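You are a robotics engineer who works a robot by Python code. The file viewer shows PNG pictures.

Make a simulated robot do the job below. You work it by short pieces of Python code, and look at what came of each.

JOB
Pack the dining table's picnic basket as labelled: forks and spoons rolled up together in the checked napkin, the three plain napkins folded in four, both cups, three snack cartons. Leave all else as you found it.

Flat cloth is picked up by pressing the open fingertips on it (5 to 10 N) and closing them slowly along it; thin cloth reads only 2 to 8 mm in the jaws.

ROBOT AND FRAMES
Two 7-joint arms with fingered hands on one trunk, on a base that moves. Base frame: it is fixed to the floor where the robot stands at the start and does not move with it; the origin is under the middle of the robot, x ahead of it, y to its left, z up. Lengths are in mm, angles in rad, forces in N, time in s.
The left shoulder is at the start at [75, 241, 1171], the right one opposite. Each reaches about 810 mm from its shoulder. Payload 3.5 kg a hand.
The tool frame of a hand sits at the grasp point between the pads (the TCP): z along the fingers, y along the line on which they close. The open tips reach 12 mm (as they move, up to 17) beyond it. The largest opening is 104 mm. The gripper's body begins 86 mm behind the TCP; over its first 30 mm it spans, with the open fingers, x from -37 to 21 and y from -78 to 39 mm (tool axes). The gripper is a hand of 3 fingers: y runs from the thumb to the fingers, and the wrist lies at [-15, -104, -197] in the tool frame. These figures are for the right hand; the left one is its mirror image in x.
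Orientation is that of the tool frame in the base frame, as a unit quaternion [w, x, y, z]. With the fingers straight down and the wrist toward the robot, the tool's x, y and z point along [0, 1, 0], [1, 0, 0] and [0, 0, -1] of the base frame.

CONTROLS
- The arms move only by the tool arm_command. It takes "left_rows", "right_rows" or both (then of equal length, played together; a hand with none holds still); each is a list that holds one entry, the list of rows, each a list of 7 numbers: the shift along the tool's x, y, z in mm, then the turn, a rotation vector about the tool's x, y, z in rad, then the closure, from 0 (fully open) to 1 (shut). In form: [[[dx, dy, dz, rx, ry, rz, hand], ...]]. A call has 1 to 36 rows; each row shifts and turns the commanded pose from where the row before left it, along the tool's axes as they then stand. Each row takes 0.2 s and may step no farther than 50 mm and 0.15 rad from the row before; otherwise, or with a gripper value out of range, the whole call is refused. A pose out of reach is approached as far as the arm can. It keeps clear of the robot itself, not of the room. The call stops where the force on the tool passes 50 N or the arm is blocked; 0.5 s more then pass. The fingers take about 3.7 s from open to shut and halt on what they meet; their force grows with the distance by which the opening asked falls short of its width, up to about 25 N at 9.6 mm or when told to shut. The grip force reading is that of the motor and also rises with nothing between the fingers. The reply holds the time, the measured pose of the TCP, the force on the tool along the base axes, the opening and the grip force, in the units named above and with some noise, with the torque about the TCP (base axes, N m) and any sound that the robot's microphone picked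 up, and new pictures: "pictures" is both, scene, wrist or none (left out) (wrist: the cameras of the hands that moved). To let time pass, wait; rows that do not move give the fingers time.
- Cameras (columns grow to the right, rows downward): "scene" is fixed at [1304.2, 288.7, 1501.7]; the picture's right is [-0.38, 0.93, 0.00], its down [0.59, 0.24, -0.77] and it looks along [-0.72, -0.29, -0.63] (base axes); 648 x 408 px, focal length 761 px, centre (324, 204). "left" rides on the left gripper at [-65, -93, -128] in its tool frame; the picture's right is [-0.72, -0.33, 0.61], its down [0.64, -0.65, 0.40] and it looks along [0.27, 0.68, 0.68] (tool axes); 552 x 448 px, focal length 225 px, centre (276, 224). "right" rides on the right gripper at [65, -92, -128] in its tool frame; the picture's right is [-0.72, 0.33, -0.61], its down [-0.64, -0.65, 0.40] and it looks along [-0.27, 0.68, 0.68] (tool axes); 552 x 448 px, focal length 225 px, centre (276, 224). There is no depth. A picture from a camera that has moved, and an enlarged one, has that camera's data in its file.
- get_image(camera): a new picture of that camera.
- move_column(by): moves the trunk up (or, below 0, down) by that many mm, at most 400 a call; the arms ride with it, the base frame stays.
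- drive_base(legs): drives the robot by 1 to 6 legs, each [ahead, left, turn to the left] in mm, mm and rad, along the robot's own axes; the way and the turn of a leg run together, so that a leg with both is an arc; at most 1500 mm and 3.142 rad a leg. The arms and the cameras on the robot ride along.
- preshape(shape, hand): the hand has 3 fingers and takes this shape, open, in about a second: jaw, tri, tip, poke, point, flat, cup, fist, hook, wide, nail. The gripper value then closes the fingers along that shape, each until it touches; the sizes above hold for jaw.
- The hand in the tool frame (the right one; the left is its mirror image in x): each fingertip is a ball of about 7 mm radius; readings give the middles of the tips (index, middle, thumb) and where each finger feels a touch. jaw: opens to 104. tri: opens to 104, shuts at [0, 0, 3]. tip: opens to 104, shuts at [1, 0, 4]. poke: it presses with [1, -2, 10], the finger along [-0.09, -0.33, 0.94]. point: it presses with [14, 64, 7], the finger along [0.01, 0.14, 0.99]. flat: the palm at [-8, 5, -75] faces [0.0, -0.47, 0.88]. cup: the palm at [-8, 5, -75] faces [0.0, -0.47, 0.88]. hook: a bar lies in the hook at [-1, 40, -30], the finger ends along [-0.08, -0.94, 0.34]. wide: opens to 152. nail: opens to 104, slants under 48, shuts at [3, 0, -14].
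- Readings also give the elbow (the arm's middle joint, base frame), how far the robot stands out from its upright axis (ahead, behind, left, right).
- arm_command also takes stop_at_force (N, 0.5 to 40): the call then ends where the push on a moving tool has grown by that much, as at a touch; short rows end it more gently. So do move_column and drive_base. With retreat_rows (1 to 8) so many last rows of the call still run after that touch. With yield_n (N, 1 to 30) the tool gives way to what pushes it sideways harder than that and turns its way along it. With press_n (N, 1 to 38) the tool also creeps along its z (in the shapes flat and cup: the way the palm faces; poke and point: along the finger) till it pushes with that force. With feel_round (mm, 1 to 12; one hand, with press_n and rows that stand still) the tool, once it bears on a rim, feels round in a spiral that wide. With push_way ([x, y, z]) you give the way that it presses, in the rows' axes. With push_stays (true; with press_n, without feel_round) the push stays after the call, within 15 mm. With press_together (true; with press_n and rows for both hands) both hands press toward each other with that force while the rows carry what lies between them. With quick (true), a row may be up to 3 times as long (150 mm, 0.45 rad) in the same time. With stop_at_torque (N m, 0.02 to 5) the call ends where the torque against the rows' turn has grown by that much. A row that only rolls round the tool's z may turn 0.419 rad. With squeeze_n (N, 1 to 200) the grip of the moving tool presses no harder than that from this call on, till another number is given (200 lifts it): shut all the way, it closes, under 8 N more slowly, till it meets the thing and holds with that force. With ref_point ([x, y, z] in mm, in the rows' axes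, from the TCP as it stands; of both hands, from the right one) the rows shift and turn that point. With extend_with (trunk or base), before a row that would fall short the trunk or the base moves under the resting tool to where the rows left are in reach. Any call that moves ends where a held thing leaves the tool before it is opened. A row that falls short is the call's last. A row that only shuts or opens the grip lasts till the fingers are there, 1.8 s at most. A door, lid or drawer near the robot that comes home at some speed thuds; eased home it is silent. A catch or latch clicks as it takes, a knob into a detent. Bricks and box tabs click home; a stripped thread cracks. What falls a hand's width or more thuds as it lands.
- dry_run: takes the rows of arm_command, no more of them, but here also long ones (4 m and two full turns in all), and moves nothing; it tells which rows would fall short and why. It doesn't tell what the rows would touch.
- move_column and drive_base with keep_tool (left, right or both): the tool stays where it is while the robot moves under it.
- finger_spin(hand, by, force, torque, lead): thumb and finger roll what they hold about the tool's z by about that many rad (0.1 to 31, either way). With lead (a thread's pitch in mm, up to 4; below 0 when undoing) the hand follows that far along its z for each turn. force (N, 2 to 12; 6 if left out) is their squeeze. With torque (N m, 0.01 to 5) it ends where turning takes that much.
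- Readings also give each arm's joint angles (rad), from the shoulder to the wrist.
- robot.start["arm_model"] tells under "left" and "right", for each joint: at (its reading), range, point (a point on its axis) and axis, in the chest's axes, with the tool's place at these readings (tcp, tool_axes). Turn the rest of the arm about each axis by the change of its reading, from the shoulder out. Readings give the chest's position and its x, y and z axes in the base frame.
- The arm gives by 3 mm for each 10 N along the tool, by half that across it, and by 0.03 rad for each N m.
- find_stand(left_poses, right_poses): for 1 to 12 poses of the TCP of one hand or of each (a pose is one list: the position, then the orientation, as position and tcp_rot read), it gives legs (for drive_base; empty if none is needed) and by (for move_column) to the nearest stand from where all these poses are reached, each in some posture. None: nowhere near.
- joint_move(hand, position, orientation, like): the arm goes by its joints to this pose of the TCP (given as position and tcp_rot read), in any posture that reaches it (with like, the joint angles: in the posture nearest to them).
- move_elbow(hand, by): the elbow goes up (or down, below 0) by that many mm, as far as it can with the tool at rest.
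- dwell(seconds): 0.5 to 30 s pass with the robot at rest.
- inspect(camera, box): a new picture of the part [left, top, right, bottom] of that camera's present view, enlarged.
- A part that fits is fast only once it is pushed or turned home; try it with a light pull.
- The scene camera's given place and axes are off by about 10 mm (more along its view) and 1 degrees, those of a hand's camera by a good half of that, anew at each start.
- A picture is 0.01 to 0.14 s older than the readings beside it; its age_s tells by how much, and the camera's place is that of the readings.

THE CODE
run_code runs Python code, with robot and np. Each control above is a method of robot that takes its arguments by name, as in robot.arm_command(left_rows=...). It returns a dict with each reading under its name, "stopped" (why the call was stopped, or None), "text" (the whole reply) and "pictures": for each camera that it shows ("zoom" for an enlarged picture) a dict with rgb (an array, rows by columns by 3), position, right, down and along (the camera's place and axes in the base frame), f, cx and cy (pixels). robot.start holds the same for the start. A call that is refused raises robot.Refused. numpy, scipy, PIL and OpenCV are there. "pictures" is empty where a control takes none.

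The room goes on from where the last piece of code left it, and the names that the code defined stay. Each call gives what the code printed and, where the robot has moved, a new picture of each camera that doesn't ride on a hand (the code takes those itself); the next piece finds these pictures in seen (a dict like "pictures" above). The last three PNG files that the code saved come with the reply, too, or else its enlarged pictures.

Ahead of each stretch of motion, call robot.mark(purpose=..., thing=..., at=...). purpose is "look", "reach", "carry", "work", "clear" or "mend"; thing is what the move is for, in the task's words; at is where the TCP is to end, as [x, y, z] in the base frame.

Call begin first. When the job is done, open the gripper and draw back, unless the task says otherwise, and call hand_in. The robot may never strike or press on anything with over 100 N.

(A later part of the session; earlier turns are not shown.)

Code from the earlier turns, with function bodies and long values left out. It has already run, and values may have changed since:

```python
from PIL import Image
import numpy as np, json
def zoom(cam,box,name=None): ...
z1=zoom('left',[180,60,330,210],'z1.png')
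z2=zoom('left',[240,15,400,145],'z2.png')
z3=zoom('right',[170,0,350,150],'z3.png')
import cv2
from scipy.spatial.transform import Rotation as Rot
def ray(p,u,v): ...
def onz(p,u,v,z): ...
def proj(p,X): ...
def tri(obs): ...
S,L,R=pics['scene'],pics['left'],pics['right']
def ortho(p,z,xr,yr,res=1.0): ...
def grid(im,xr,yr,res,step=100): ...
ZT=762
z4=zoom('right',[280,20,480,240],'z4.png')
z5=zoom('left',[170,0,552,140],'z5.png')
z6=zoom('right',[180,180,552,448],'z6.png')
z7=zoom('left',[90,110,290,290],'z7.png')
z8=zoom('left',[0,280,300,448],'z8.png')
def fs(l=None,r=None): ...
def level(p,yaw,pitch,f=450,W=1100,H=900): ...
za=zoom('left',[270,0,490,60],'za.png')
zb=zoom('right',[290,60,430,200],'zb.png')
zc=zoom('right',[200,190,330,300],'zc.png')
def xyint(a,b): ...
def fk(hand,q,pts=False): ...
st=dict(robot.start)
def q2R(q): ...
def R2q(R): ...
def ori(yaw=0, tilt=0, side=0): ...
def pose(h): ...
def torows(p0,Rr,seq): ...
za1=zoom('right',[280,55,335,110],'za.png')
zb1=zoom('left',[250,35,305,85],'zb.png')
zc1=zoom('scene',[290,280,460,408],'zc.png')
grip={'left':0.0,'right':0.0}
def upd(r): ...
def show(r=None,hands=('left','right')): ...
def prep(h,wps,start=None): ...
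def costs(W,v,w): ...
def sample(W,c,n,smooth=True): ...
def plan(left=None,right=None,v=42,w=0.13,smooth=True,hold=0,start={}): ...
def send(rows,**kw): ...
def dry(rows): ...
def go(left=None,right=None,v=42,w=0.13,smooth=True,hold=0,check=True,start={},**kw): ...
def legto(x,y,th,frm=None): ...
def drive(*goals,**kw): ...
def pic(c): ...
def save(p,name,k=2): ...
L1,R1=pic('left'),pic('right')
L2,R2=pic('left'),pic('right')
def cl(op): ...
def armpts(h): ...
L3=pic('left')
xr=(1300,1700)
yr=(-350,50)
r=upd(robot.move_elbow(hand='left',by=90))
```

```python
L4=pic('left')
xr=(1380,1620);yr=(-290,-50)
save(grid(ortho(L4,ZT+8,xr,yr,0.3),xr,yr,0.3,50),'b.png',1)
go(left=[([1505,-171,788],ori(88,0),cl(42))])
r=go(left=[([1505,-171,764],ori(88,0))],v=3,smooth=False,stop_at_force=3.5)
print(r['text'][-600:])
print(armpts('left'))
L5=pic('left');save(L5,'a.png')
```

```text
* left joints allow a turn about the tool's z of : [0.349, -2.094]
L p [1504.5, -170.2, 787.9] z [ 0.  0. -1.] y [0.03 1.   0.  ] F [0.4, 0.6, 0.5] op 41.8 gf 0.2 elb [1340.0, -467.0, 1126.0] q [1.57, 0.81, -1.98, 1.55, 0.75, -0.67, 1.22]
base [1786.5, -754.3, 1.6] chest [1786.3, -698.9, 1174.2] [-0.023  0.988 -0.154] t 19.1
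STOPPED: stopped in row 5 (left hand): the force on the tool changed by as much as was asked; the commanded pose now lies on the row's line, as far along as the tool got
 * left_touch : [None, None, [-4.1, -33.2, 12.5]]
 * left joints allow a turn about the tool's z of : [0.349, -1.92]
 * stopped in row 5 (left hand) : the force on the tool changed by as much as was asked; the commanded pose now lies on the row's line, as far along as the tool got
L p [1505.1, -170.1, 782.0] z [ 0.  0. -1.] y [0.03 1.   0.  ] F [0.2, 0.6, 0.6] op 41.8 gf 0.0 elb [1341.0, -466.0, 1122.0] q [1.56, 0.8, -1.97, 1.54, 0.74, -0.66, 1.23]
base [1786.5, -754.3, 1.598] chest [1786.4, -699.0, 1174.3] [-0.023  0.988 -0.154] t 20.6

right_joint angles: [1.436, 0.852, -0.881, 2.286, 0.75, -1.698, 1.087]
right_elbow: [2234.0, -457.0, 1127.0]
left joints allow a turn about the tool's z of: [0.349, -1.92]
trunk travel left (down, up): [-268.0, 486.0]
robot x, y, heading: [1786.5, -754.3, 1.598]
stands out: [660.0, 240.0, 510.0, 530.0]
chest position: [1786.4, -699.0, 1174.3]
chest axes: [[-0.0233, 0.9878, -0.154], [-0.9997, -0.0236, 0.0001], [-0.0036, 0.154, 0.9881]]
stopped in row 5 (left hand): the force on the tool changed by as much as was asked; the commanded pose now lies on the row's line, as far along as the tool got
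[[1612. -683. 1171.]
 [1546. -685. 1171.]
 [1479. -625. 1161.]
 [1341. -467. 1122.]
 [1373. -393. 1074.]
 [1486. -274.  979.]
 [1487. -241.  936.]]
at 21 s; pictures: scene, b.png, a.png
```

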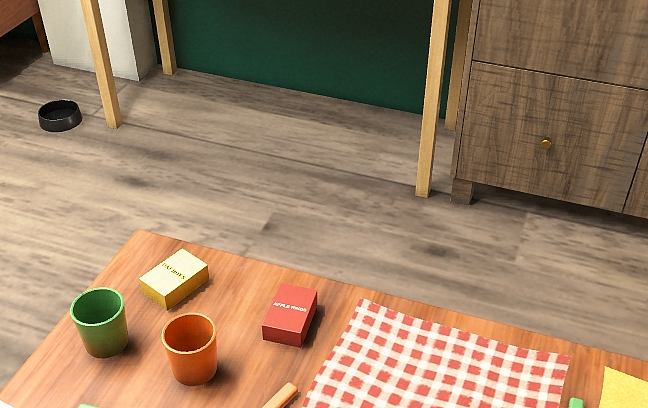

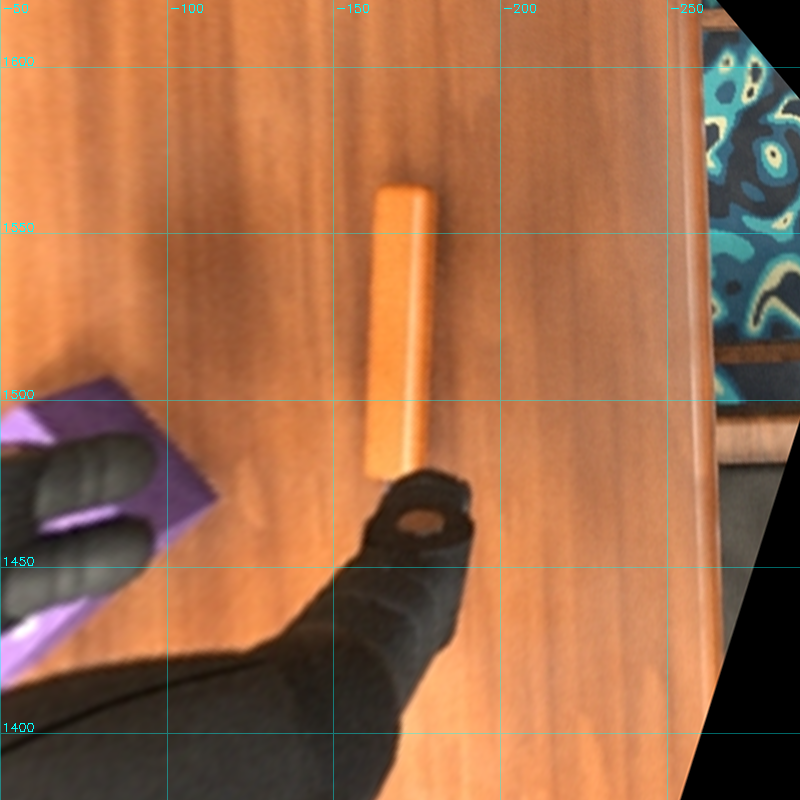

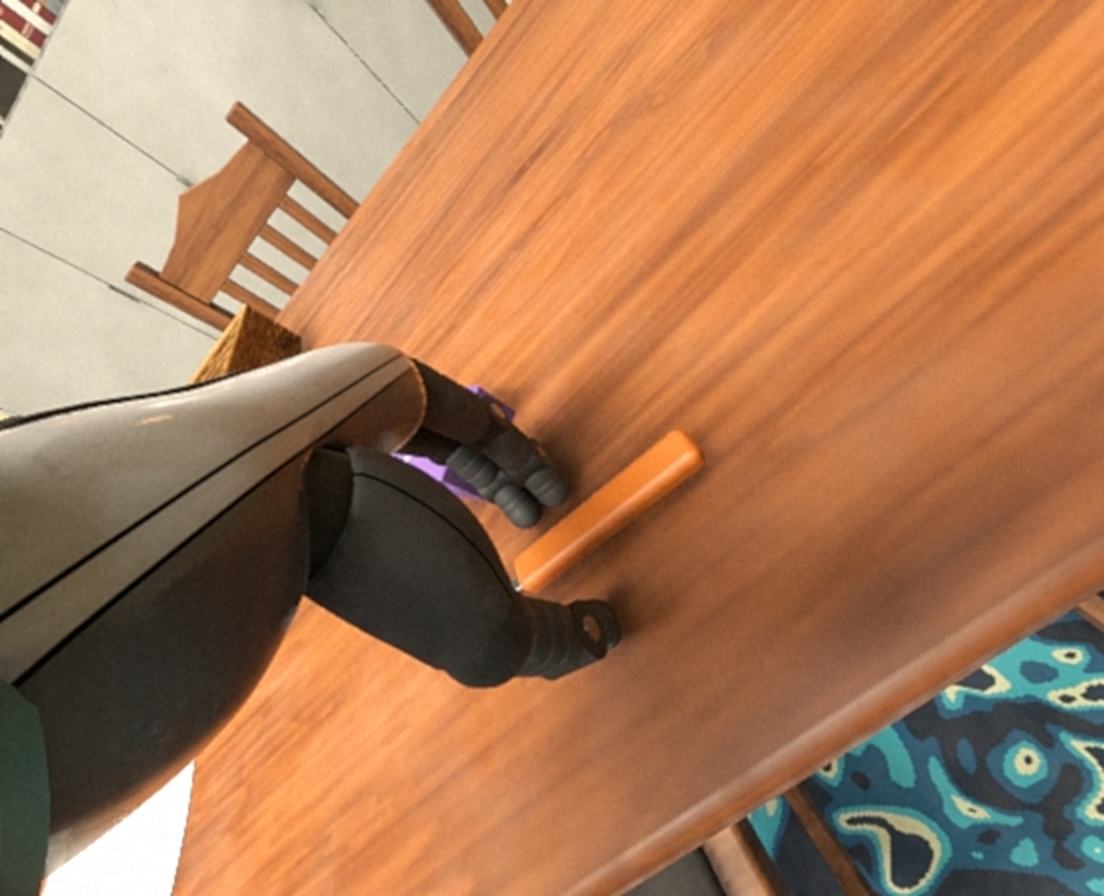

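```python
ZT=769.5
def shut(hands,to=1.0,rate=0.06,dz=0,hold=2,**kw):
    n=int(np.ceil(max(abs(to-grip[h]) for h in hands)/rate));n=max(n,1);rows={}
    for h in hands:
        Rr=pose(h)[1];d=Rr.T@np.array([0,0,dz])
        rows[h]=[[*(map(float,d if i==0 else [0,0,0])),0,0,0,float(grip[h]+(to-grip[h])*min(i+1,n)/n)] for i in range(n+hold)]
    r=send(rows,**kw);show(r,hands)
    for h in hands: print(h,'tips',st[h+'_fingertips'])
    return r
r=shut(['left'],1.0,dz=0.7,squeeze_n=14)
L6=pic('left');save(L6,'a.png')
```

```text
* left_mean force : [0.2, 0.42, 0.28]
 * left_touch : [[-4.9, 7.9, 4.7], [10.4, 10.7, 2.4], [0.6, -6.5, 2.1]]
 * right_mean force : [-0.24, 0.51, -1.08]
 * left joints allow a turn about the tool's z of : [0.349, -1.92]
L p [1505.0, -170.2, 782.0] z [ 0.  0. -1.] y [0.03 1.   0.  ] F [0.2, 0.6, 0.1] op 16.0 gf 13.7 elb [1341.0, -467.0, 1122.0] q [1.56, 0.8, -1.97, 1.54, 0.73, -0.66, 1.23]
base [1786.5, -754.3, 1.6] chest [1786.3, -698.8, 1174.3] [-0.023  0.988 -0.154] t 23.1
left tips [[-5.3, 12.8, 4.5], [11.0, 14.5, 2.9], [-1.2, -12.4, 1.9]]
at 23 s; pictures: scene, a.png
```

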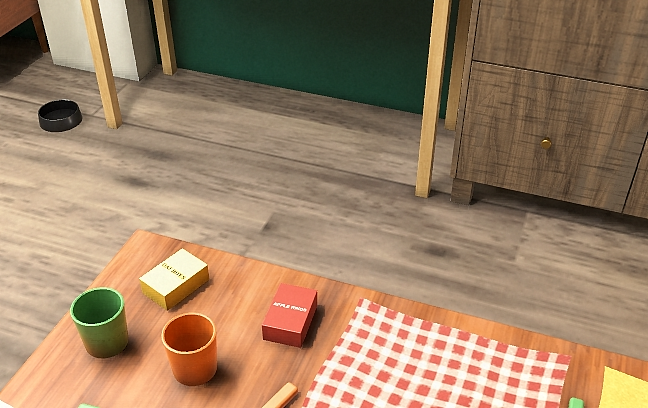

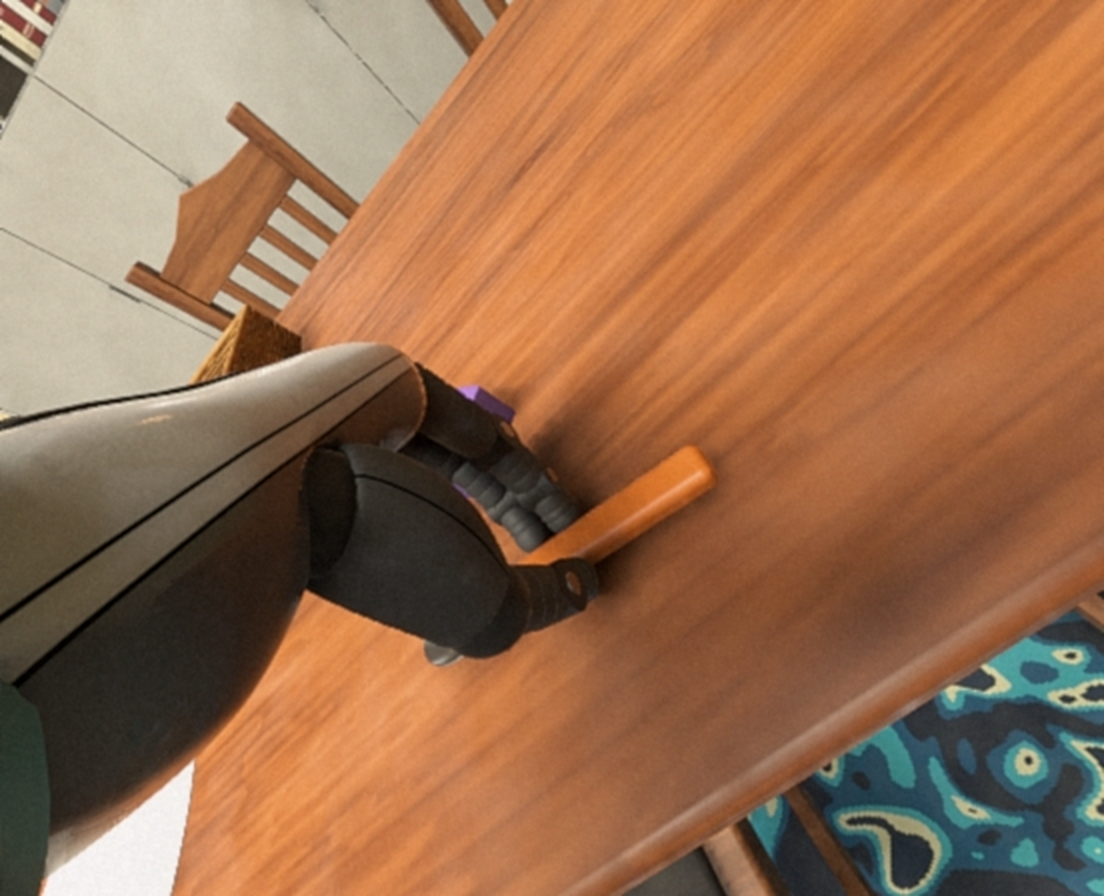

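```python
robot.mark(purpose='carry',thing='spoon',at=[680,210,785])
go(left=[([1505,-171,900],ori(88,0)),([1555,-215,1110],ori(91,18))])
print(armpts('left'))
L7=pic('left');save(L7,'a.png')
```

```text
* left_touch : [[-5.0, 8.7, 3.6], [11.3, 10.0, 1.9], [-0.2, -7.4, 2.4]]
 * left joints allow a turn about the tool's z of : [3.665, -2.269]
L p [1554.6, -214.6, 1110.4] z [ 0.    0.31 -0.95] y [-0.01  0.95  0.31] F [2.5, 1.6, -1.6] op 16.3 gf 14.1 elb [1302.0, -520.0, 1248.0] q [2.17, 1.0, -1.74, 2.16, 0.98, -1.24, 1.28]
base [1786.5, -754.3, 1.6] chest [1786.2, -699.2, 1175.6] [-0.023  0.988 -0.153] t 25.8
[[1612. -684. 1173.]
 [1545. -685. 1173.]
 [1468. -643. 1193.]
 [1302. -520. 1248.]
 [1370. -457. 1260.]
 [1541. -375. 1266.]
 [1540. -330. 1235.]]
at 26 s; pictures: scene, a.png
```

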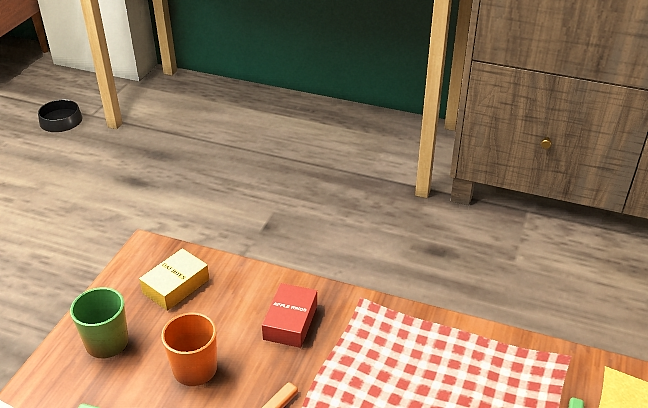

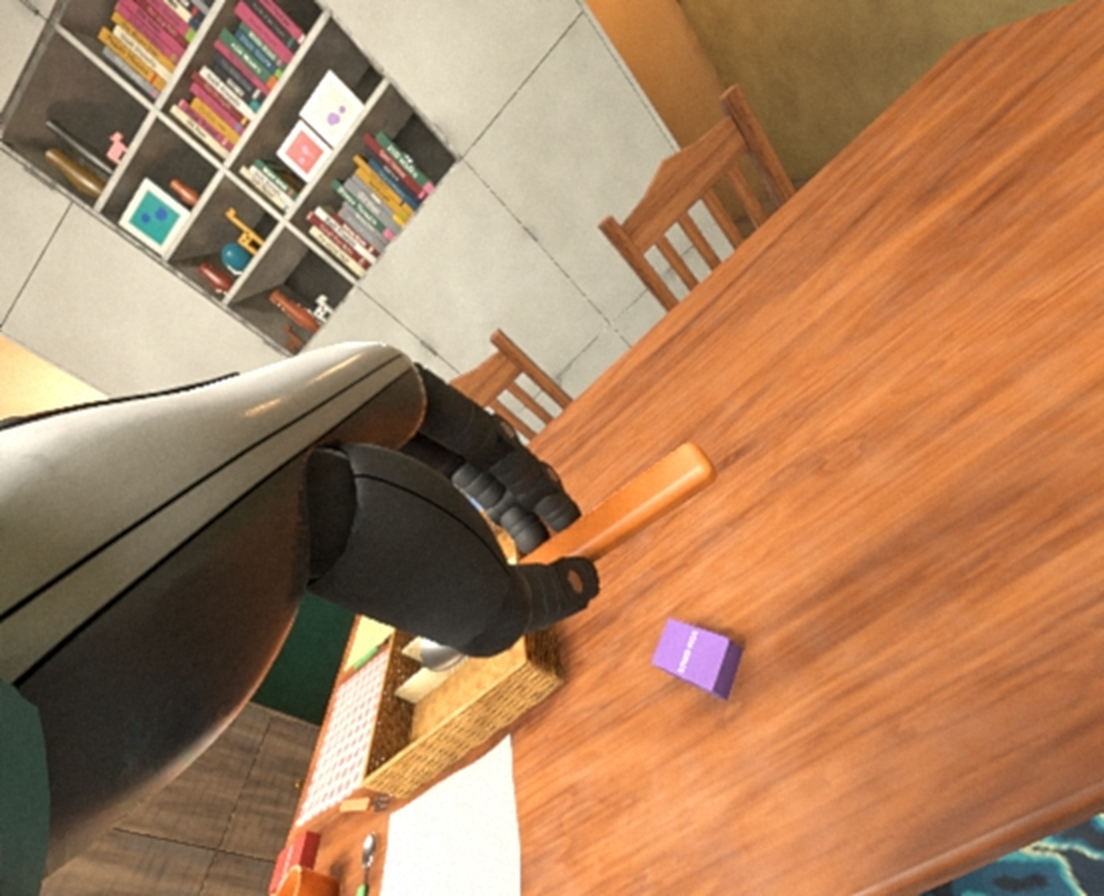

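```python
robot.mark(purpose='reach',thing='purple snack carton',at=[1470,-63,785])
r=drive((1290,-752,np.pi/2))
L8,R8=pic('left'),pic('right')
save(L8,'a.png');save(R8,'b.png')
```

```text
* left_touch : [[-5.4, 8.3, 4.9], [11.0, 9.5, 2.1], [-0.8, -7.6, 2.5]]
L p [1071.9, -202.6, 1110.3] z [ 0.01  0.31 -0.95] y [0.02 0.95 0.31] F [2.3, 1.7, -1.9] op 15.6 gf 14.4 elb [811.0, -501.0, 1248.0] q [2.17, 1.0, -1.74, 2.16, 0.98, -1.24, 1.28]
R p [1491.7, -230.6, 1109.9] z [-0.    0.34 -0.94] y [0.01 0.94 0.34] F [-0.9, 0.2, -1.4] op 92.1 gf 0.0 elb [1744.0, -466.0, 1128.0] q [1.43, 0.85, -0.88, 2.29, 0.75, -1.7, 1.09]
base [1292.5, -748.6, 1.565] chest [1288.6, -694.2, 1175.6] [ 0.007  0.988 -0.153] t 29.1
at 29 s; pictures: scene, a.png, b.png
```

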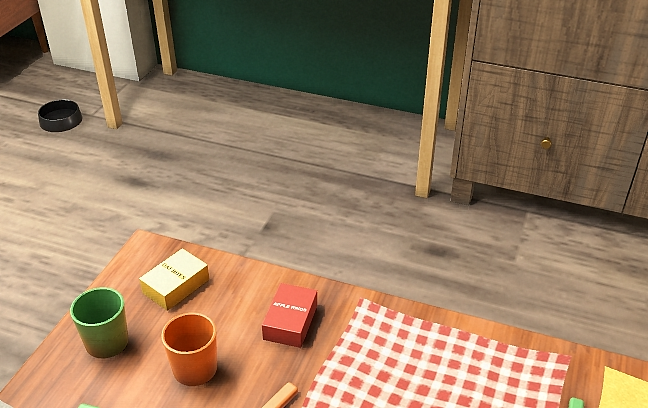

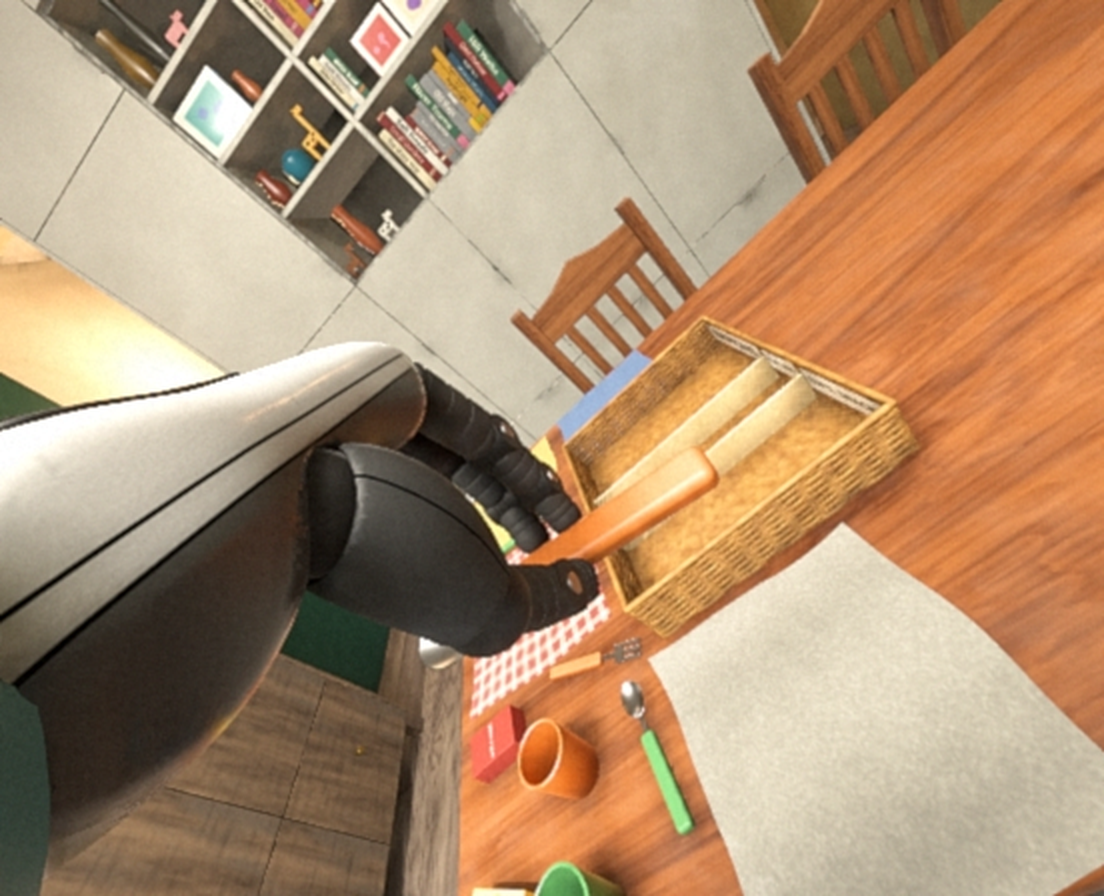

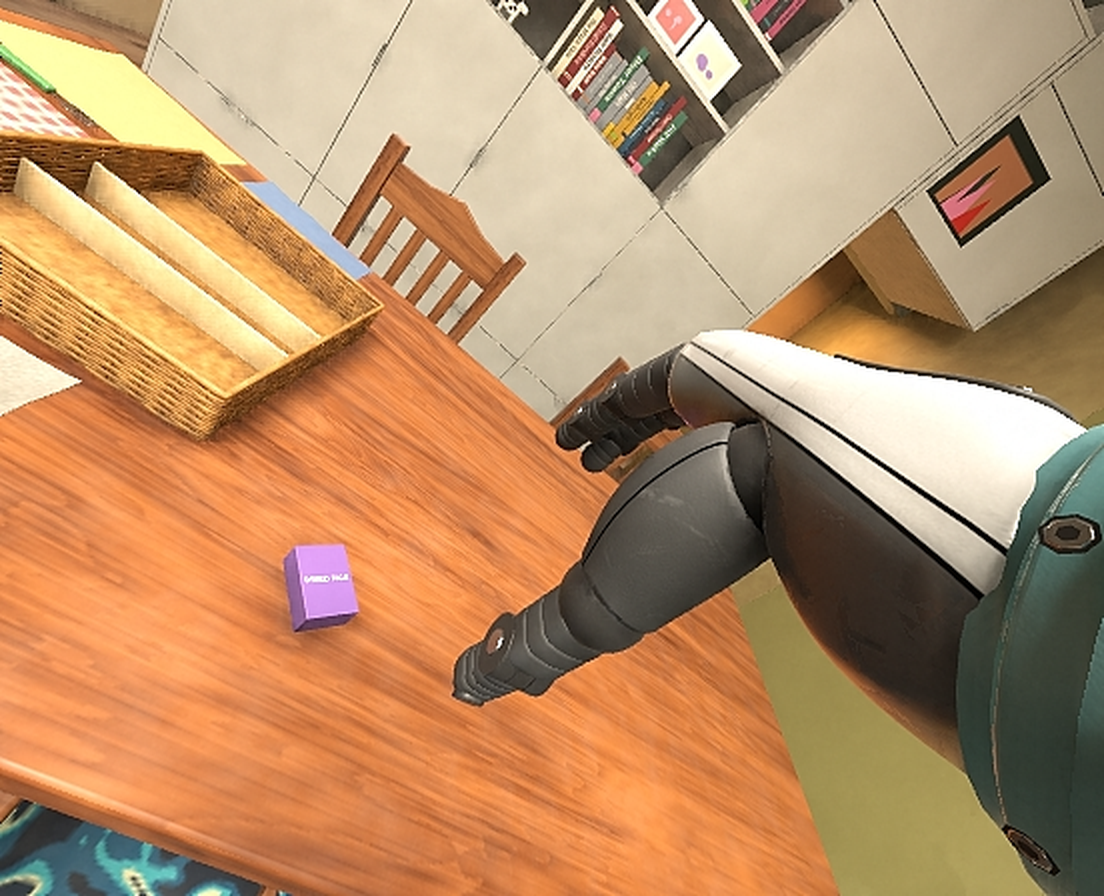

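```python
from scipy.optimize import least_squares
CAMOF={}
def tag(p,c): p['cam']=c;return p
for p in (L,L1,L2,L3,L4,L5,L6,L7,L8,z1,z2,z5,z7,z8,za,zb1): tag(p,'left')
for p in (R,R1,R2,R8,z3,z4,z6,zb,zc,za1): tag(p,'right')
for p in (S,zc1): tag(p,'scene')
CAL={c:np.zeros(6) for c in ('left','right','scene')}
def axes(p): return np.array([p['right'],p['down'],p['along']],float).T
def cor(p,cal=None):
    k=(cal or CAL)[p['cam']];A=axes(p);q=dict(p)
    q['position']=np.array(p['position'])+A@k[:3];B=A@Rot.from_rotvec(k[3:]).as_matrix()
    q['right'],q['down'],q['along']=B.T;return q
sift=cv2.SIFT_create(contrastThreshold=0.02)
def feats(p):
    if 'kp' in p: return
    g=cv2.cvtColor(p['rgb'],cv2.COLOR_RGB2GRAY);g=cv2.resize(g,None,fx=2,fy=2,interpolation=cv2.INTER_CUBIC)
    m=np.full(g.shape,255,np.uint8)
    if p['cam']!='scene' and p['f']<230:
        poly=np.array([[0,410],[350,325],[430,345],[730,430],[730,500],[640,600],[690,770],[560,770],[300,620],[50,880],[0,896]])
        if p['cam']=='right': poly[:,0]=1104-poly[:,0]
        cv2.fillPoly(m,[poly],0)
    kp,de=sift.detectAndCompute(g,m);p['kp']=(np.array([k.pt for k in kp])+0.25)/2;p['de']=de
def rays(p,uv):
    d=np.c_[(uv[:,0]-p['cx'])/p['f'],(uv[:,1]-p['cy'])/p['f'],np.ones(len(uv))]@axes(p).T
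    return np.array(p['position']),d/np.linalg.norm(d,axis=1,keepdims=True)
def epi(a,ua,b,ub):
    o1,d1=rays(a,ua);o2,d2=rays(b,ub);t=o2-o1;t=t/np.linalg.norm(t)
    n1=np.cross(t,d1);n2=np.cross(t,d2)
    return np.sum(n1*d2,1)/np.sqrt(np.sum(n1**2,1)+np.sum(n2**2,1))
def match(a,b):
    feats(a);feats(b)
    ms=cv2.BFMatcher().knnMatch(a['de'],b['de'],k=2);ms=[m for m,n in ms if m.distance<0.7*n.distance]
    if len(ms)<4: return None
    ua=a['kp'][[m.queryIdx for m in ms]];ub=b['kp'][[m.trainIdx for m in ms]]
    ok=np.abs(epi(cor(a),ua,cor(b),ub))<0.025
    return (a,ua[ok],b,ub[ok]) if ok.sum()>=6 else None
allp=[L,L1,L2,L3,L4,L5,L7,L8,R,R1,R2,R8]
PAIRS=[]
for i,a in enumerate(allp):
    for j,b in enumerate(allp[:i]):
        if np.linalg.norm(a['position']-b['position'])<40: continue
        m=match(a,b)
        if m: PAIRS.append(m);print((j,i,len(m[1])),end=' ')
h=lambda p,u,v:(p,u/2,v/2)
PTS={'bNR':([(z1,411,108),(z3,241,239),h(L8,628,607)],None),
'bFR':([(z1,297,45),(z3,351,170),h(L8,893,401),h(R8,224,400)],None),
'bFL':([(z1,98,288),h(L8,704,317),h(R8,383,306)],None),
'bNL':([h(L8,563,449),h(R8,201,152)],None),
'wNL':([(z2,281,351),(z3,195,324),h(L8,649,659)],ZT+1.5),
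'wFL':([(z3,298,255),h(L8,842,523),h(R8,81,381),h(L3,384,671)],ZT+1.5),
'cNR':([(zc1,277,56),h(L,722,411),h(R,213,250),h(L8,470,716)],ZT+1.5),
'cNL':([h(S,1143,711),h(L,524,573)],ZT+1.5),
'cFR':([(z1,421,255),(z3,99,259)],ZT+1.5),
'p1':([(za1,206,160),(zb1,211,277),h(R8,295,546),h(L3,541,550),h(L7,653,663)],None),
'p2':([(za1,179,94),(zb1,137,321),h(R8,344,545),h(L3,560,494),h(L7,669,618)],None),
'p3':([(za1,301,226),(zb1,262,160),h(R8,305,621),h(L3,613,573),h(L7,713,689)],None),
'p4':([(za1,274,160),(zb1,188,207),h(R8,359,611),h(L3,634,501),h(L7,731,641)],None),
'y1':([h(S,367,497),(za,381,200),h(R,501,355)],None),
'y2':([h(S,415,529),(za,434,253),h(R,441,383)],None),
}
```

```text
(0, 1, 103) (1, 2, 7) (2, 3, 121) (2, 4, 36) (3, 4, 150) (2, 5, 12) (3, 5, 66) (4, 5, 232) (1, 6, 7) (3, 6, 151) (4, 6, 45) (5, 6, 22) (1, 7, 20) (2, 7, 161) (3, 7, 89) (4, 7, 27) (5, 7, 16) (6, 7, 202) (0, 8, 61) (1, 8, 44) (0, 9, 104) (1, 9, 29) (2, 9, 40) (3, 9, 21) (4, 9, 6) (6, 9, 32) (7, 9, 38) (8, 9, 29) (2, 10, 31) (3, 10, 19) (5, 10, 8) (6, 10, 36) (7, 10, 12) (9, 10, 25) (2, 11, 43) (3, 11, 25) (4, 11, 25) (5, 11, 28) (6, 11, 42) (7, 11, 21) (9, 11, 54) (10, 11, 102)
at 29 s; pictures: none, as the robot has not moved
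```

```python
del PTS['y1'],PTS['y2']
def unpack(x): return {'left':x[:6],'right':x[6:12],'scene':x[12:18]}
def tri_z(obs,z):
    A=np.zeros((3,3));b=np.zeros(3)
    for p,u,v in obs:
        o,d=ray(p,u,v);M=np.eye(3)-np.outer(d,d);A+=M;b+=M@o
    if z is not None: A[2,2]+=100;b[2]+=100*z
    return np.linalg.solve(A,b)
def resid(x):
    cal=unpack(x);out=[];cache={}
    def c(p):
        if id(p) not in cache: cache[id(p)]=cor(p,cal)
        return cache[id(p)]
    for a,ua,b,ub in PAIRS: out.append(epi(c(a),ua,c(b),ub)*225/0.5*min(1,np.sqrt(30/len(ua))))
    for k,(obs,z) in PTS.items():
        ob=[(c(p),u,v) for p,u,v in obs];X=tri_z(ob,z)
        for p,u,v in ob: out.append((proj(p,X)-[u,v])/p['f']/(0.003 if p['cam']!='scene' else 0.002))
    for n,k in cal.items():
        s=1 if n!='scene' else 2
        out.append(k[:3]/(4*s));out.append(k[3:]/(0.007*s))
    return np.concatenate(out)
def solve():
    global CAL
    x0=np.r_[CAL['left'],CAL['right'],CAL['scene']]
    s=least_squares(resid,x0,loss='soft_l1',x_scale=np.tile([1,1,1,.002,.002,.002],3))
    CAL=unpack(s.x);sd=np.sqrt(np.diag(np.linalg.inv(s.jac.T@s.jac)))
    for i,n in enumerate(CAL): print(n,CAL[n][:3].round(1),np.degrees(CAL[n][3:]).round(2),'sd',sd[6*i:6*i+3].round(1),np.degrees(sd[6*i+3:6*i+6]).round(2))
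    print('median',np.median(np.abs(resid(x0))),np.median(np.abs(s.fun)))
solve()
for k,(obs,z) in PTS.items(): print(k,tri([(cor(p),u,v) for p,u,v in obs]))
```

```text
left [ 1.1 -2.7  3.5] [ 0.58 -0.42  0.17] sd [0.6 0.8 0.8] [0.05 0.04 0.04]
right [ 2.6  1.9 -5.1] [-0.01 -0.22  0.39] sd [0.9 0.8 0.8] [0.05 0.05 0.04]
scene [ 0.4  0.1 11.3] [ 0.18 -0.02  0.18] sd [ 7.   7.  12.4] [0.42 0.42 0.55]
median 0.6855972902584144 0.1764867668008752
bNR (array([962.4,  -3.5, 841.9]), [2.1, 1.0, 2.3])
bFR (array([1286. ,    5.1,  842.5]), [0.5, 1.6, 2.7, 3.6])
bFL (array([1273. ,  395.3,  839.4]), [0.2, 0.5, 0.4])
bNL (array([941.2, 395.8, 833. ]), [1.2, 1.2])
wNL (array([932.3, -14.6, 771.5]), [0.2, 0.2, 0.2])
wFL (array([1184.5,  -14.2,  772.4]), [1.5, 2.2, 1.0, 2.3])
cNR (array([630.8,  70.1, 771.9]), [3.8, 2.7, 1.0, 3.2])
cNL (array([628.3, 335.8, 770.4]), [1.2, 1.2])
cFR (array([903.6,  68.3, 767.5]), [0.8, 0.8])
p1 (array([1425.4,  -55.5,  798.2]), [0.6, 0.7, 0.1, 0.4, 0.5])
p2 (array([1461.5,  -22.7,  798.7]), [0.5, 0.3, 0.5, 0.1, 0.9])
p3 (array([1473.8, -111. ,  798. ]), [0.9, 1.0, 1.5, 2.6, 1.8])
p4 (array([1510.9,  -77.9,  798.4]), [1.0, 0.6, 0.6, 0.8, 2.1])
at 29 s; pictures: none, as the robot has not moved
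```

```python
def pic(c): return tag(robot.get_image(camera=c)['pictures'][c],c)
def zoom(cam,box,name=None):
    p=tag(robot.inspect(camera=cam,box=[int(b) for b in box])['pictures']['zoom'],cam)
    if name: Image.fromarray(p['rgb']).save(name)
    return p
def top(p,z,xr,yr,res,name=None,step=50):
    im=grid(ortho(cor(p),z,xr,yr,res),xr,yr,res,step)
    if name: Image.fromarray(im).save(name)
    return im
zL=zoom('left',[275,150,465,325]);zR=zoom('right',[0,60,200,225])
save(zL,'a.png');save(zR,'b.png')
xr=(930,1330);yr=(-30,420)
save(np.hstack([top(zL,826,xr,yr,0.7),top(zR,826,xr,yr,0.7)]),'c.png',1)
```

```text
at 29 s; pictures: a.png, b.png, c.png
```

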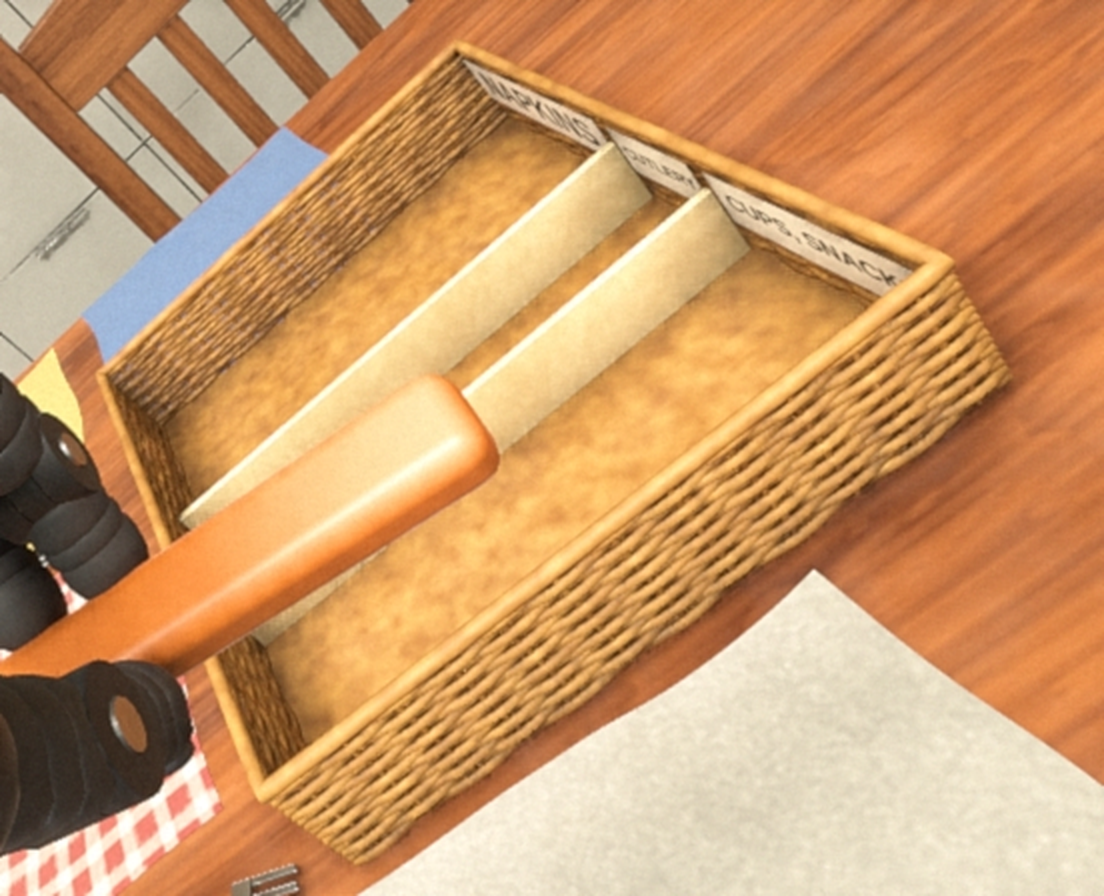

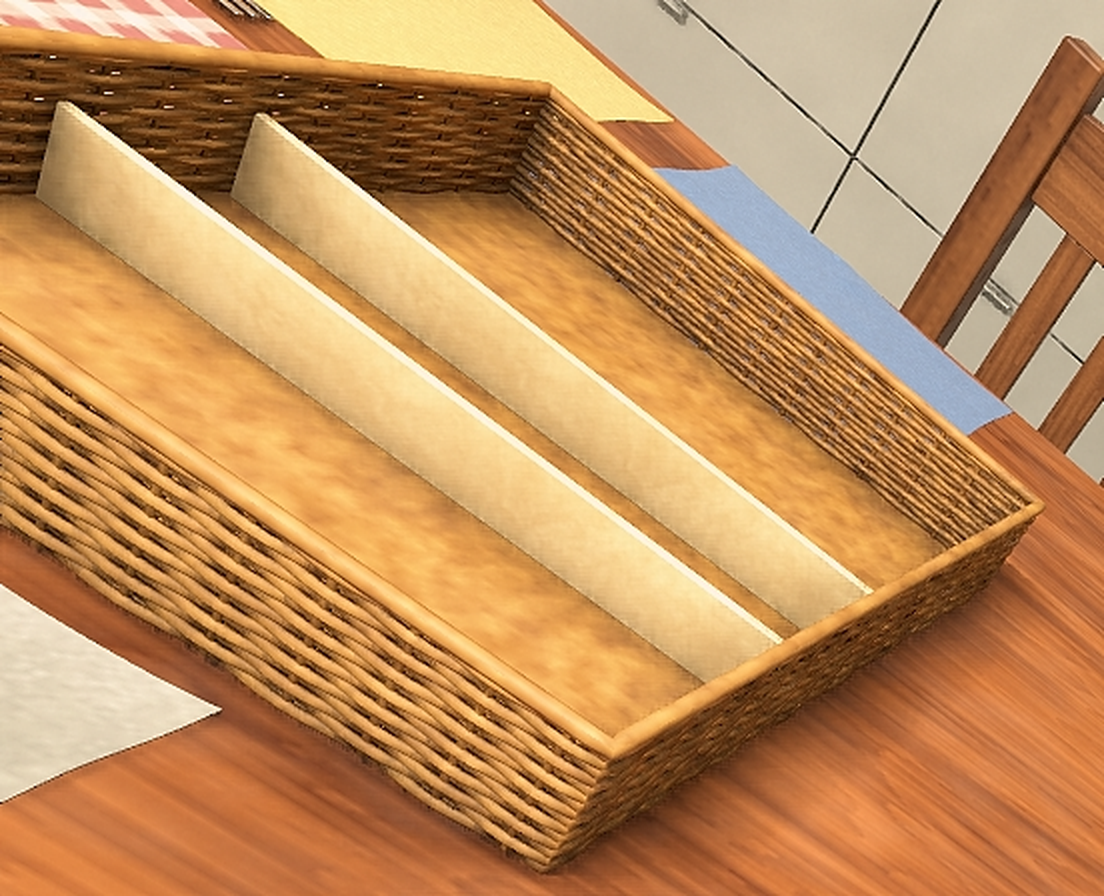

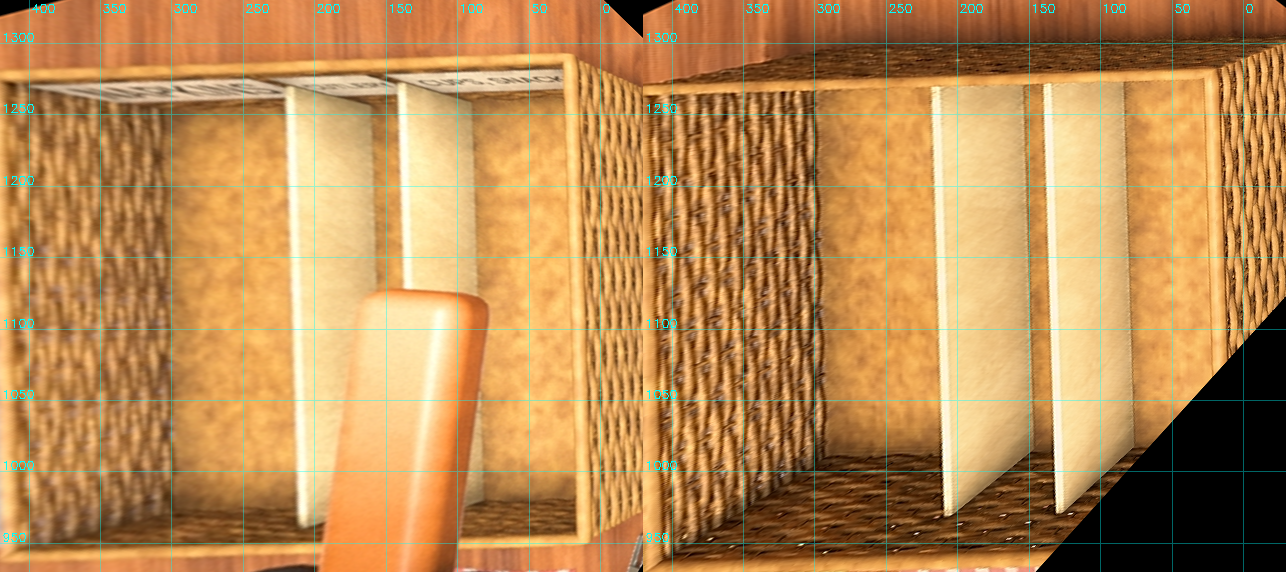

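```python
def T(*obs): return tri([(cor(p),u,v) for p,u,v in obs])
def Z(p,u,v,z): return onz(cor(p),u,v,z).round(1)
print('div2 near top',T(h(zL,183,518),h(zR,262,114)))
print('div1 near bottom',T(h(zL,266,646),h(zR,37,195)))
print('div2 far top',T(h(zL,612,144),(z1,192,203)))
print('div1 far top',T(h(zL,706,188),(z1,233,154),(z3,243,85)))
print('div1 far bottom',T(h(zL,750,249),(z3,227,123)))
print('NL rim',T(h(zL,101,372),h(zR,548,84)),'FL rim',T(h(zL,457,44),h(zR,1043,505)),'FR',T(h(zL,950,262),h(zR,612,752)))
print('NL floor',T(h(zL,165,425),h(zR,512,193)))
print('div1 near top',Z(zR,64/2,102/2,818))
for tl in (10,15,20,25):
  for yaw in (131.5,41.5):
    print(tl,yaw,dry(plan(right=[([1480,-100,900],ori(yaw,tl),0),([1468,-67,785],ori(yaw,tl),0)]))[:200])
```

```text
div2 near top (array([959. , 219.9, 817.1]), [0.5, 0.5])
div1 near bottom (array([958.8, 140.1, 772.4]), [0.5, 0.5])
div2 far top (array([1271.4,  226.2,  819.8]), [0.3, 0.3])
div1 far top (array([1273.9,  146.9,  820.4]), [0.6, 0.6, 0.6])
div1 far bottom (array([1273.9,  143.2,  779. ]), [0.5, 0.5])
NL rim (array([950.8, 382.2, 843.1]), [0.0, 0.0]) FL rim (array([1272.9,  400.7,  838. ]), [0.4, 0.4]) FR (array([1285.5,    7.4,  839.7]), [0.2, 0.2])
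NL floor (array([951.4, 387.6, 772.4]), [0.4, 0.4])
div1 near top [961.5 139.4 818. ]
10 131.5 every row is in reach
10 41.5 every row is in reach
15 131.5 every row is in reach
15 41.5 every row is in reach
20 131.5 every row is in reach
20 41.5 every row is in reach
25 131.5 every row is in reach
25 41.5 every row is in reach
at 29 s; pictures: scene
```

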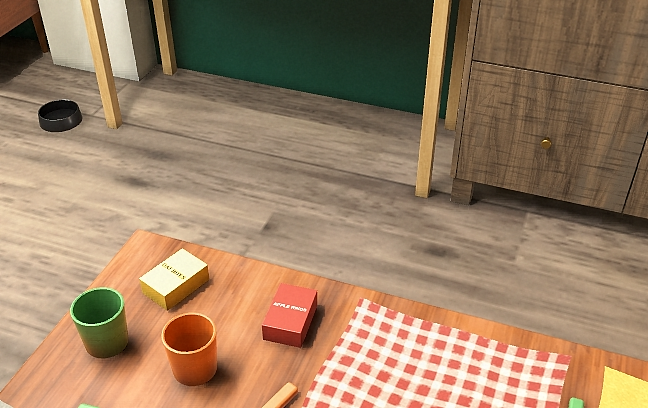

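```python
for tl in (0,4):
  for yaw in (131.5,41.5):
    print(tl,yaw,dry(plan(right=[([1480,-100,900],ori(yaw,tl),0),([1468,-67,785],ori(yaw,tl),0)]))[:300])
for P in ([1218,45,792],[1218,112,792],[1122,112,792]):
    print(P,fs(r=[P+R2q(ori(1.5,3)),[P[0],P[1],880]+R2q(ori(1.5,3))]))
print(fs(r=[[1218,45,792]+R2q(ori(1.5,3)),[1218,112,792]+R2q(ori(1.5,3)),[700,0,785]+R2q(ori(5)),[700,-170,785]+R2q(ori(-20))]))
print(fs(r=[[1218,45,792]+R2q(ori(91.5,0,0)),[700,0,785]+R2q(ori(95)),[700,-170,785]+R2q(ori(70))]))
print(fs(r=[[1120,45,820]+R2q(ori(1.5,0,0)),[700,0,785]+R2q(ori(5)),[700,-170,785]+R2q(ori(-20))]))
```

```text
0 131.5 every row is in reach
0 41.5 every row is in reach
4 131.5 every row is in reach
4 41.5 every row is in reach
[1218, 45, 792] legs: [[225.0, 600.0, 0.0], [0.0, 0.0, 0.262]]
by: -100.0
[1218, 112, 792] legs: [[225.0, 600.0, 0.0], [0.0, 0.0, 0.524]]
by: -100.0
[1122, 112, 792] legs: [[225.0, 600.0, 0.0], [0.0, 0.0, 0.262]]
by: -100.0
legs: [[225.0, 600.0, 0.0], [0.0, 0.0, 0.262]]
by: -100.0
legs: [[150.0, 600.0, 0.0]]
by: -200.0
legs: [[225.0, 600.0, 0.0], [0.0, 0.0, 0.262]]
by: -100.0
at 29 s; pictures: scene
```

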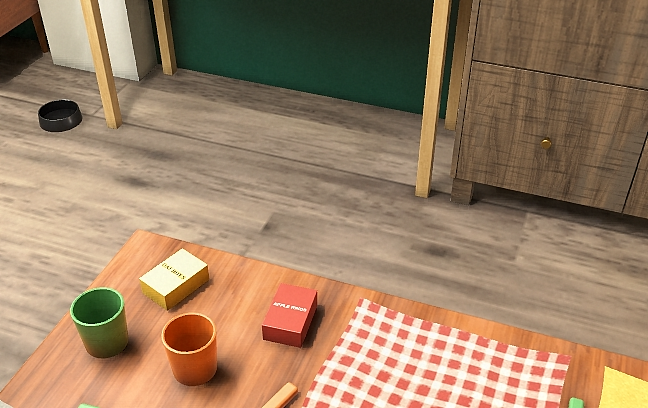

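```python
go(right=[([1480,-110,980],ori(120,8),0),([1468,-67,850],ori(131.5,2),cl(100))])
print(armpts('right'))
R9=pic('right');save(R9,'a.png')
top(R9,798.3,(1380,1560),(-160,20),0.25,'b.png',20);
```

```text
* left_touch : [[-4.6, 8.6, 2.8], [10.9, 9.9, 2.0], [-0.9, -8.3, 2.1]]
 * right joints allow a turn about the tool's z of : [1.745, -0.175]
R p [1468.5, -67.7, 849.3] z [-0.02  0.02 -1.  ] y [-0.66  0.75  0.03] F [0.0, -0.8, 0.3] op 95.2 gf 0.1 elb [1623.0, -411.0, 1060.0] q [1.27, 0.39, -1.0, 0.86, 1.3, -0.95, -0.47]
base [1292.2, -748.6, 1.565] chest [1288.6, -694.1, 1175.6] [ 0.007  0.988 -0.153] t 31.5
[[1462. -676. 1173.]
 [1529. -676. 1173.]
 [1564. -601. 1136.]
 [1623. -411. 1060.]
 [1616. -319. 1044.]
 [1553. -141. 1043.]
 [1530. -115. 1000.]]
at 32 s; pictures: scene, a.png, b.png
```

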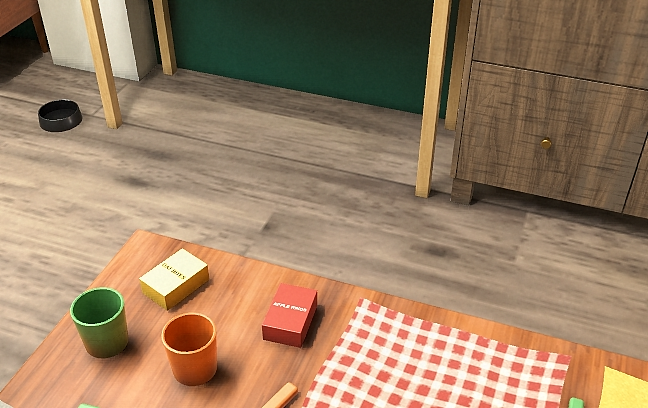

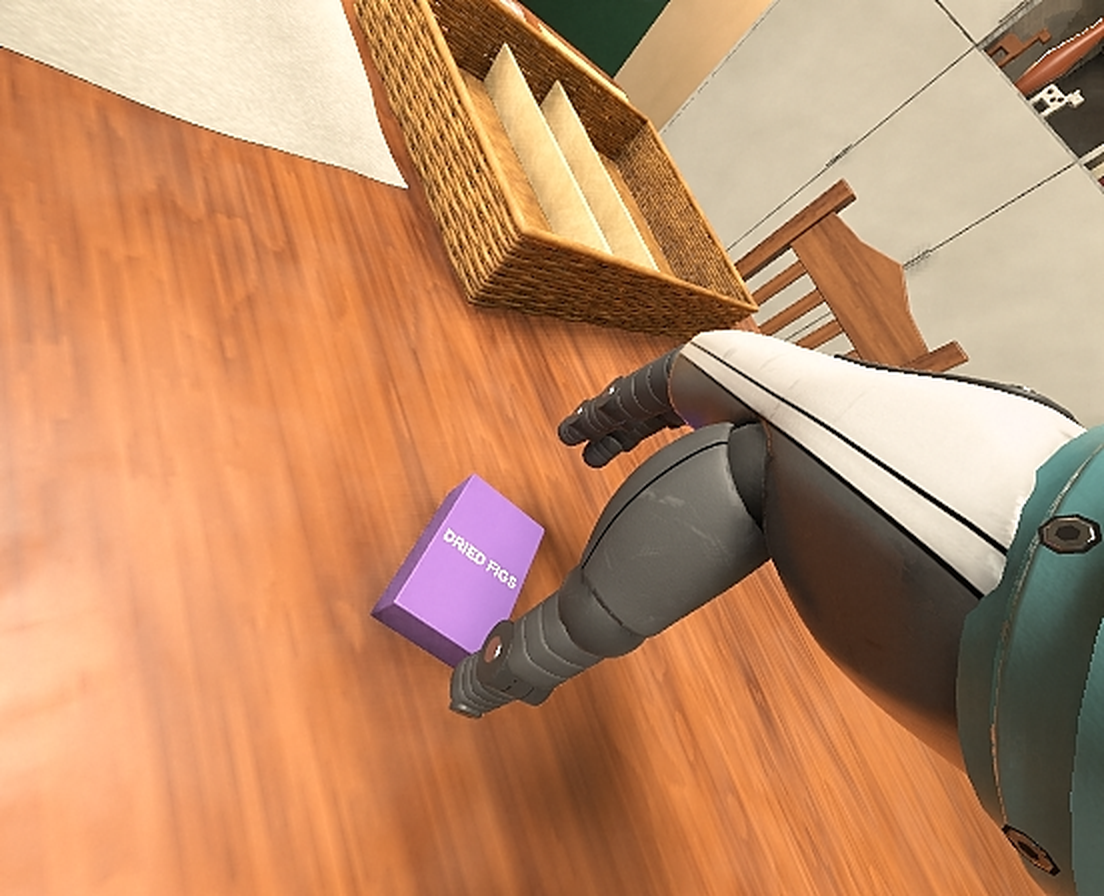

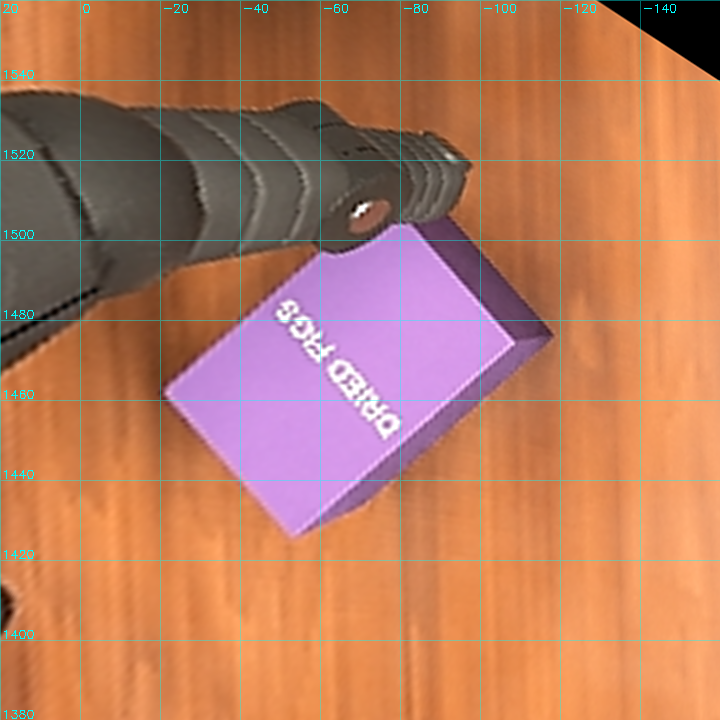

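```python
go(right=[([1468.2,-65,788],ori(131.5,1),cl(100))],v=25)
r=shut(['right'],cl(60),squeeze_n=10)
if 66<st['right_opening']<80:
    robot.mark(purpose='carry',thing='purple snack carton',at=[1218,110,794])
    go(right=[([1470,-68,900],ori(131.5,1)),([1492,-215,1110],ori(95,12))])
R10=pic('right');save(R10,'a.png')
```

```text
* left_touch : [[-6.4, 8.0, 3.1], [11.3, 8.5, 1.1], [-1.5, -8.2, 2.6]]
 * right joints allow a turn about the tool's z of : [0.0, 0.0]
R p [1467.8, -64.6, 788.1] z [-0.01  0.02 -1.  ] y [-0.67  0.75  0.02] F [-0.3, 0.5, 0.6] op 95.2 gf 0.0 elb [1585.0, -406.0, 1046.0] q [1.23, 0.26, -0.96, 0.57, 1.35, -0.85, -0.71]
base [1292.2, -748.6, 1.565] chest [1288.6, -694.1, 1175.6] [ 0.007  0.988 -0.153] t 32.9
 * left_mean force : [2.14, 1.73, -1.74]
 * left_touch : [[-5.8, 8.1, 3.0], [12.0, 8.9, 1.9], [-1.0, -8.1, 1.9]]
 * right_mean force : [-0.12, 0.37, 0.7]
 * right_touch : [[6.7, 38.1, 3.8], [-10.3, 37.6, 3.6], [0.6, -35.3, 3.3]]
 * right joints allow a turn about the tool's z of : [0.0, 0.0]
R p [1467.7, -64.5, 788.1] z [-0.01  0.02 -1.  ] y [-0.67  0.75  0.02] F [-0.4, 0.5, 0.3] op 70.7 gf 9.7 elb [1585.0, -406.0, 1046.0] q [1.23, 0.26, -0.96, 0.57, 1.35, -0.85, -0.7]
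base [1292.2, -748.6, 1.565] chest [1288.5, -694.1, 1175.6] [ 0.007  0.988 -0.153] t 35.9
right tips [[6.0, 42.9, 4.1], [-10.9, 43.1, 4.4], [1.2, -42.1, 2.9]]
 * left_touch : [[-6.6, 7.4, 3.1], [11.3, 8.6, 2.8], [-1.2, -7.7, 1.5]]
 * right_touch : [[6.3, 37.6, 4.4], [-11.1, 37.4, 3.7], [0.0, -36.2, 3.0]]
 * right joints allow a turn about the tool's z of : [2.443, -3.491]
R p [1492.9, -214.6, 1110.4] z [-0.02  0.21 -0.98] y [-0.08  0.97  0.21] F [-0.5, 0.9, -1.1] op 70.4 gf 10.0 elb [1742.0, -462.0, 1147.0] q [1.53, 0.85, -0.93, 2.1, 0.95, -1.61, 0.94]
base [1292.2, -748.6, 1.565] chest [1288.6, -694.2, 1175.8] [ 0.007  0.988 -0.153] t 38.6
at 39 s; pictures: scene, a.png
```

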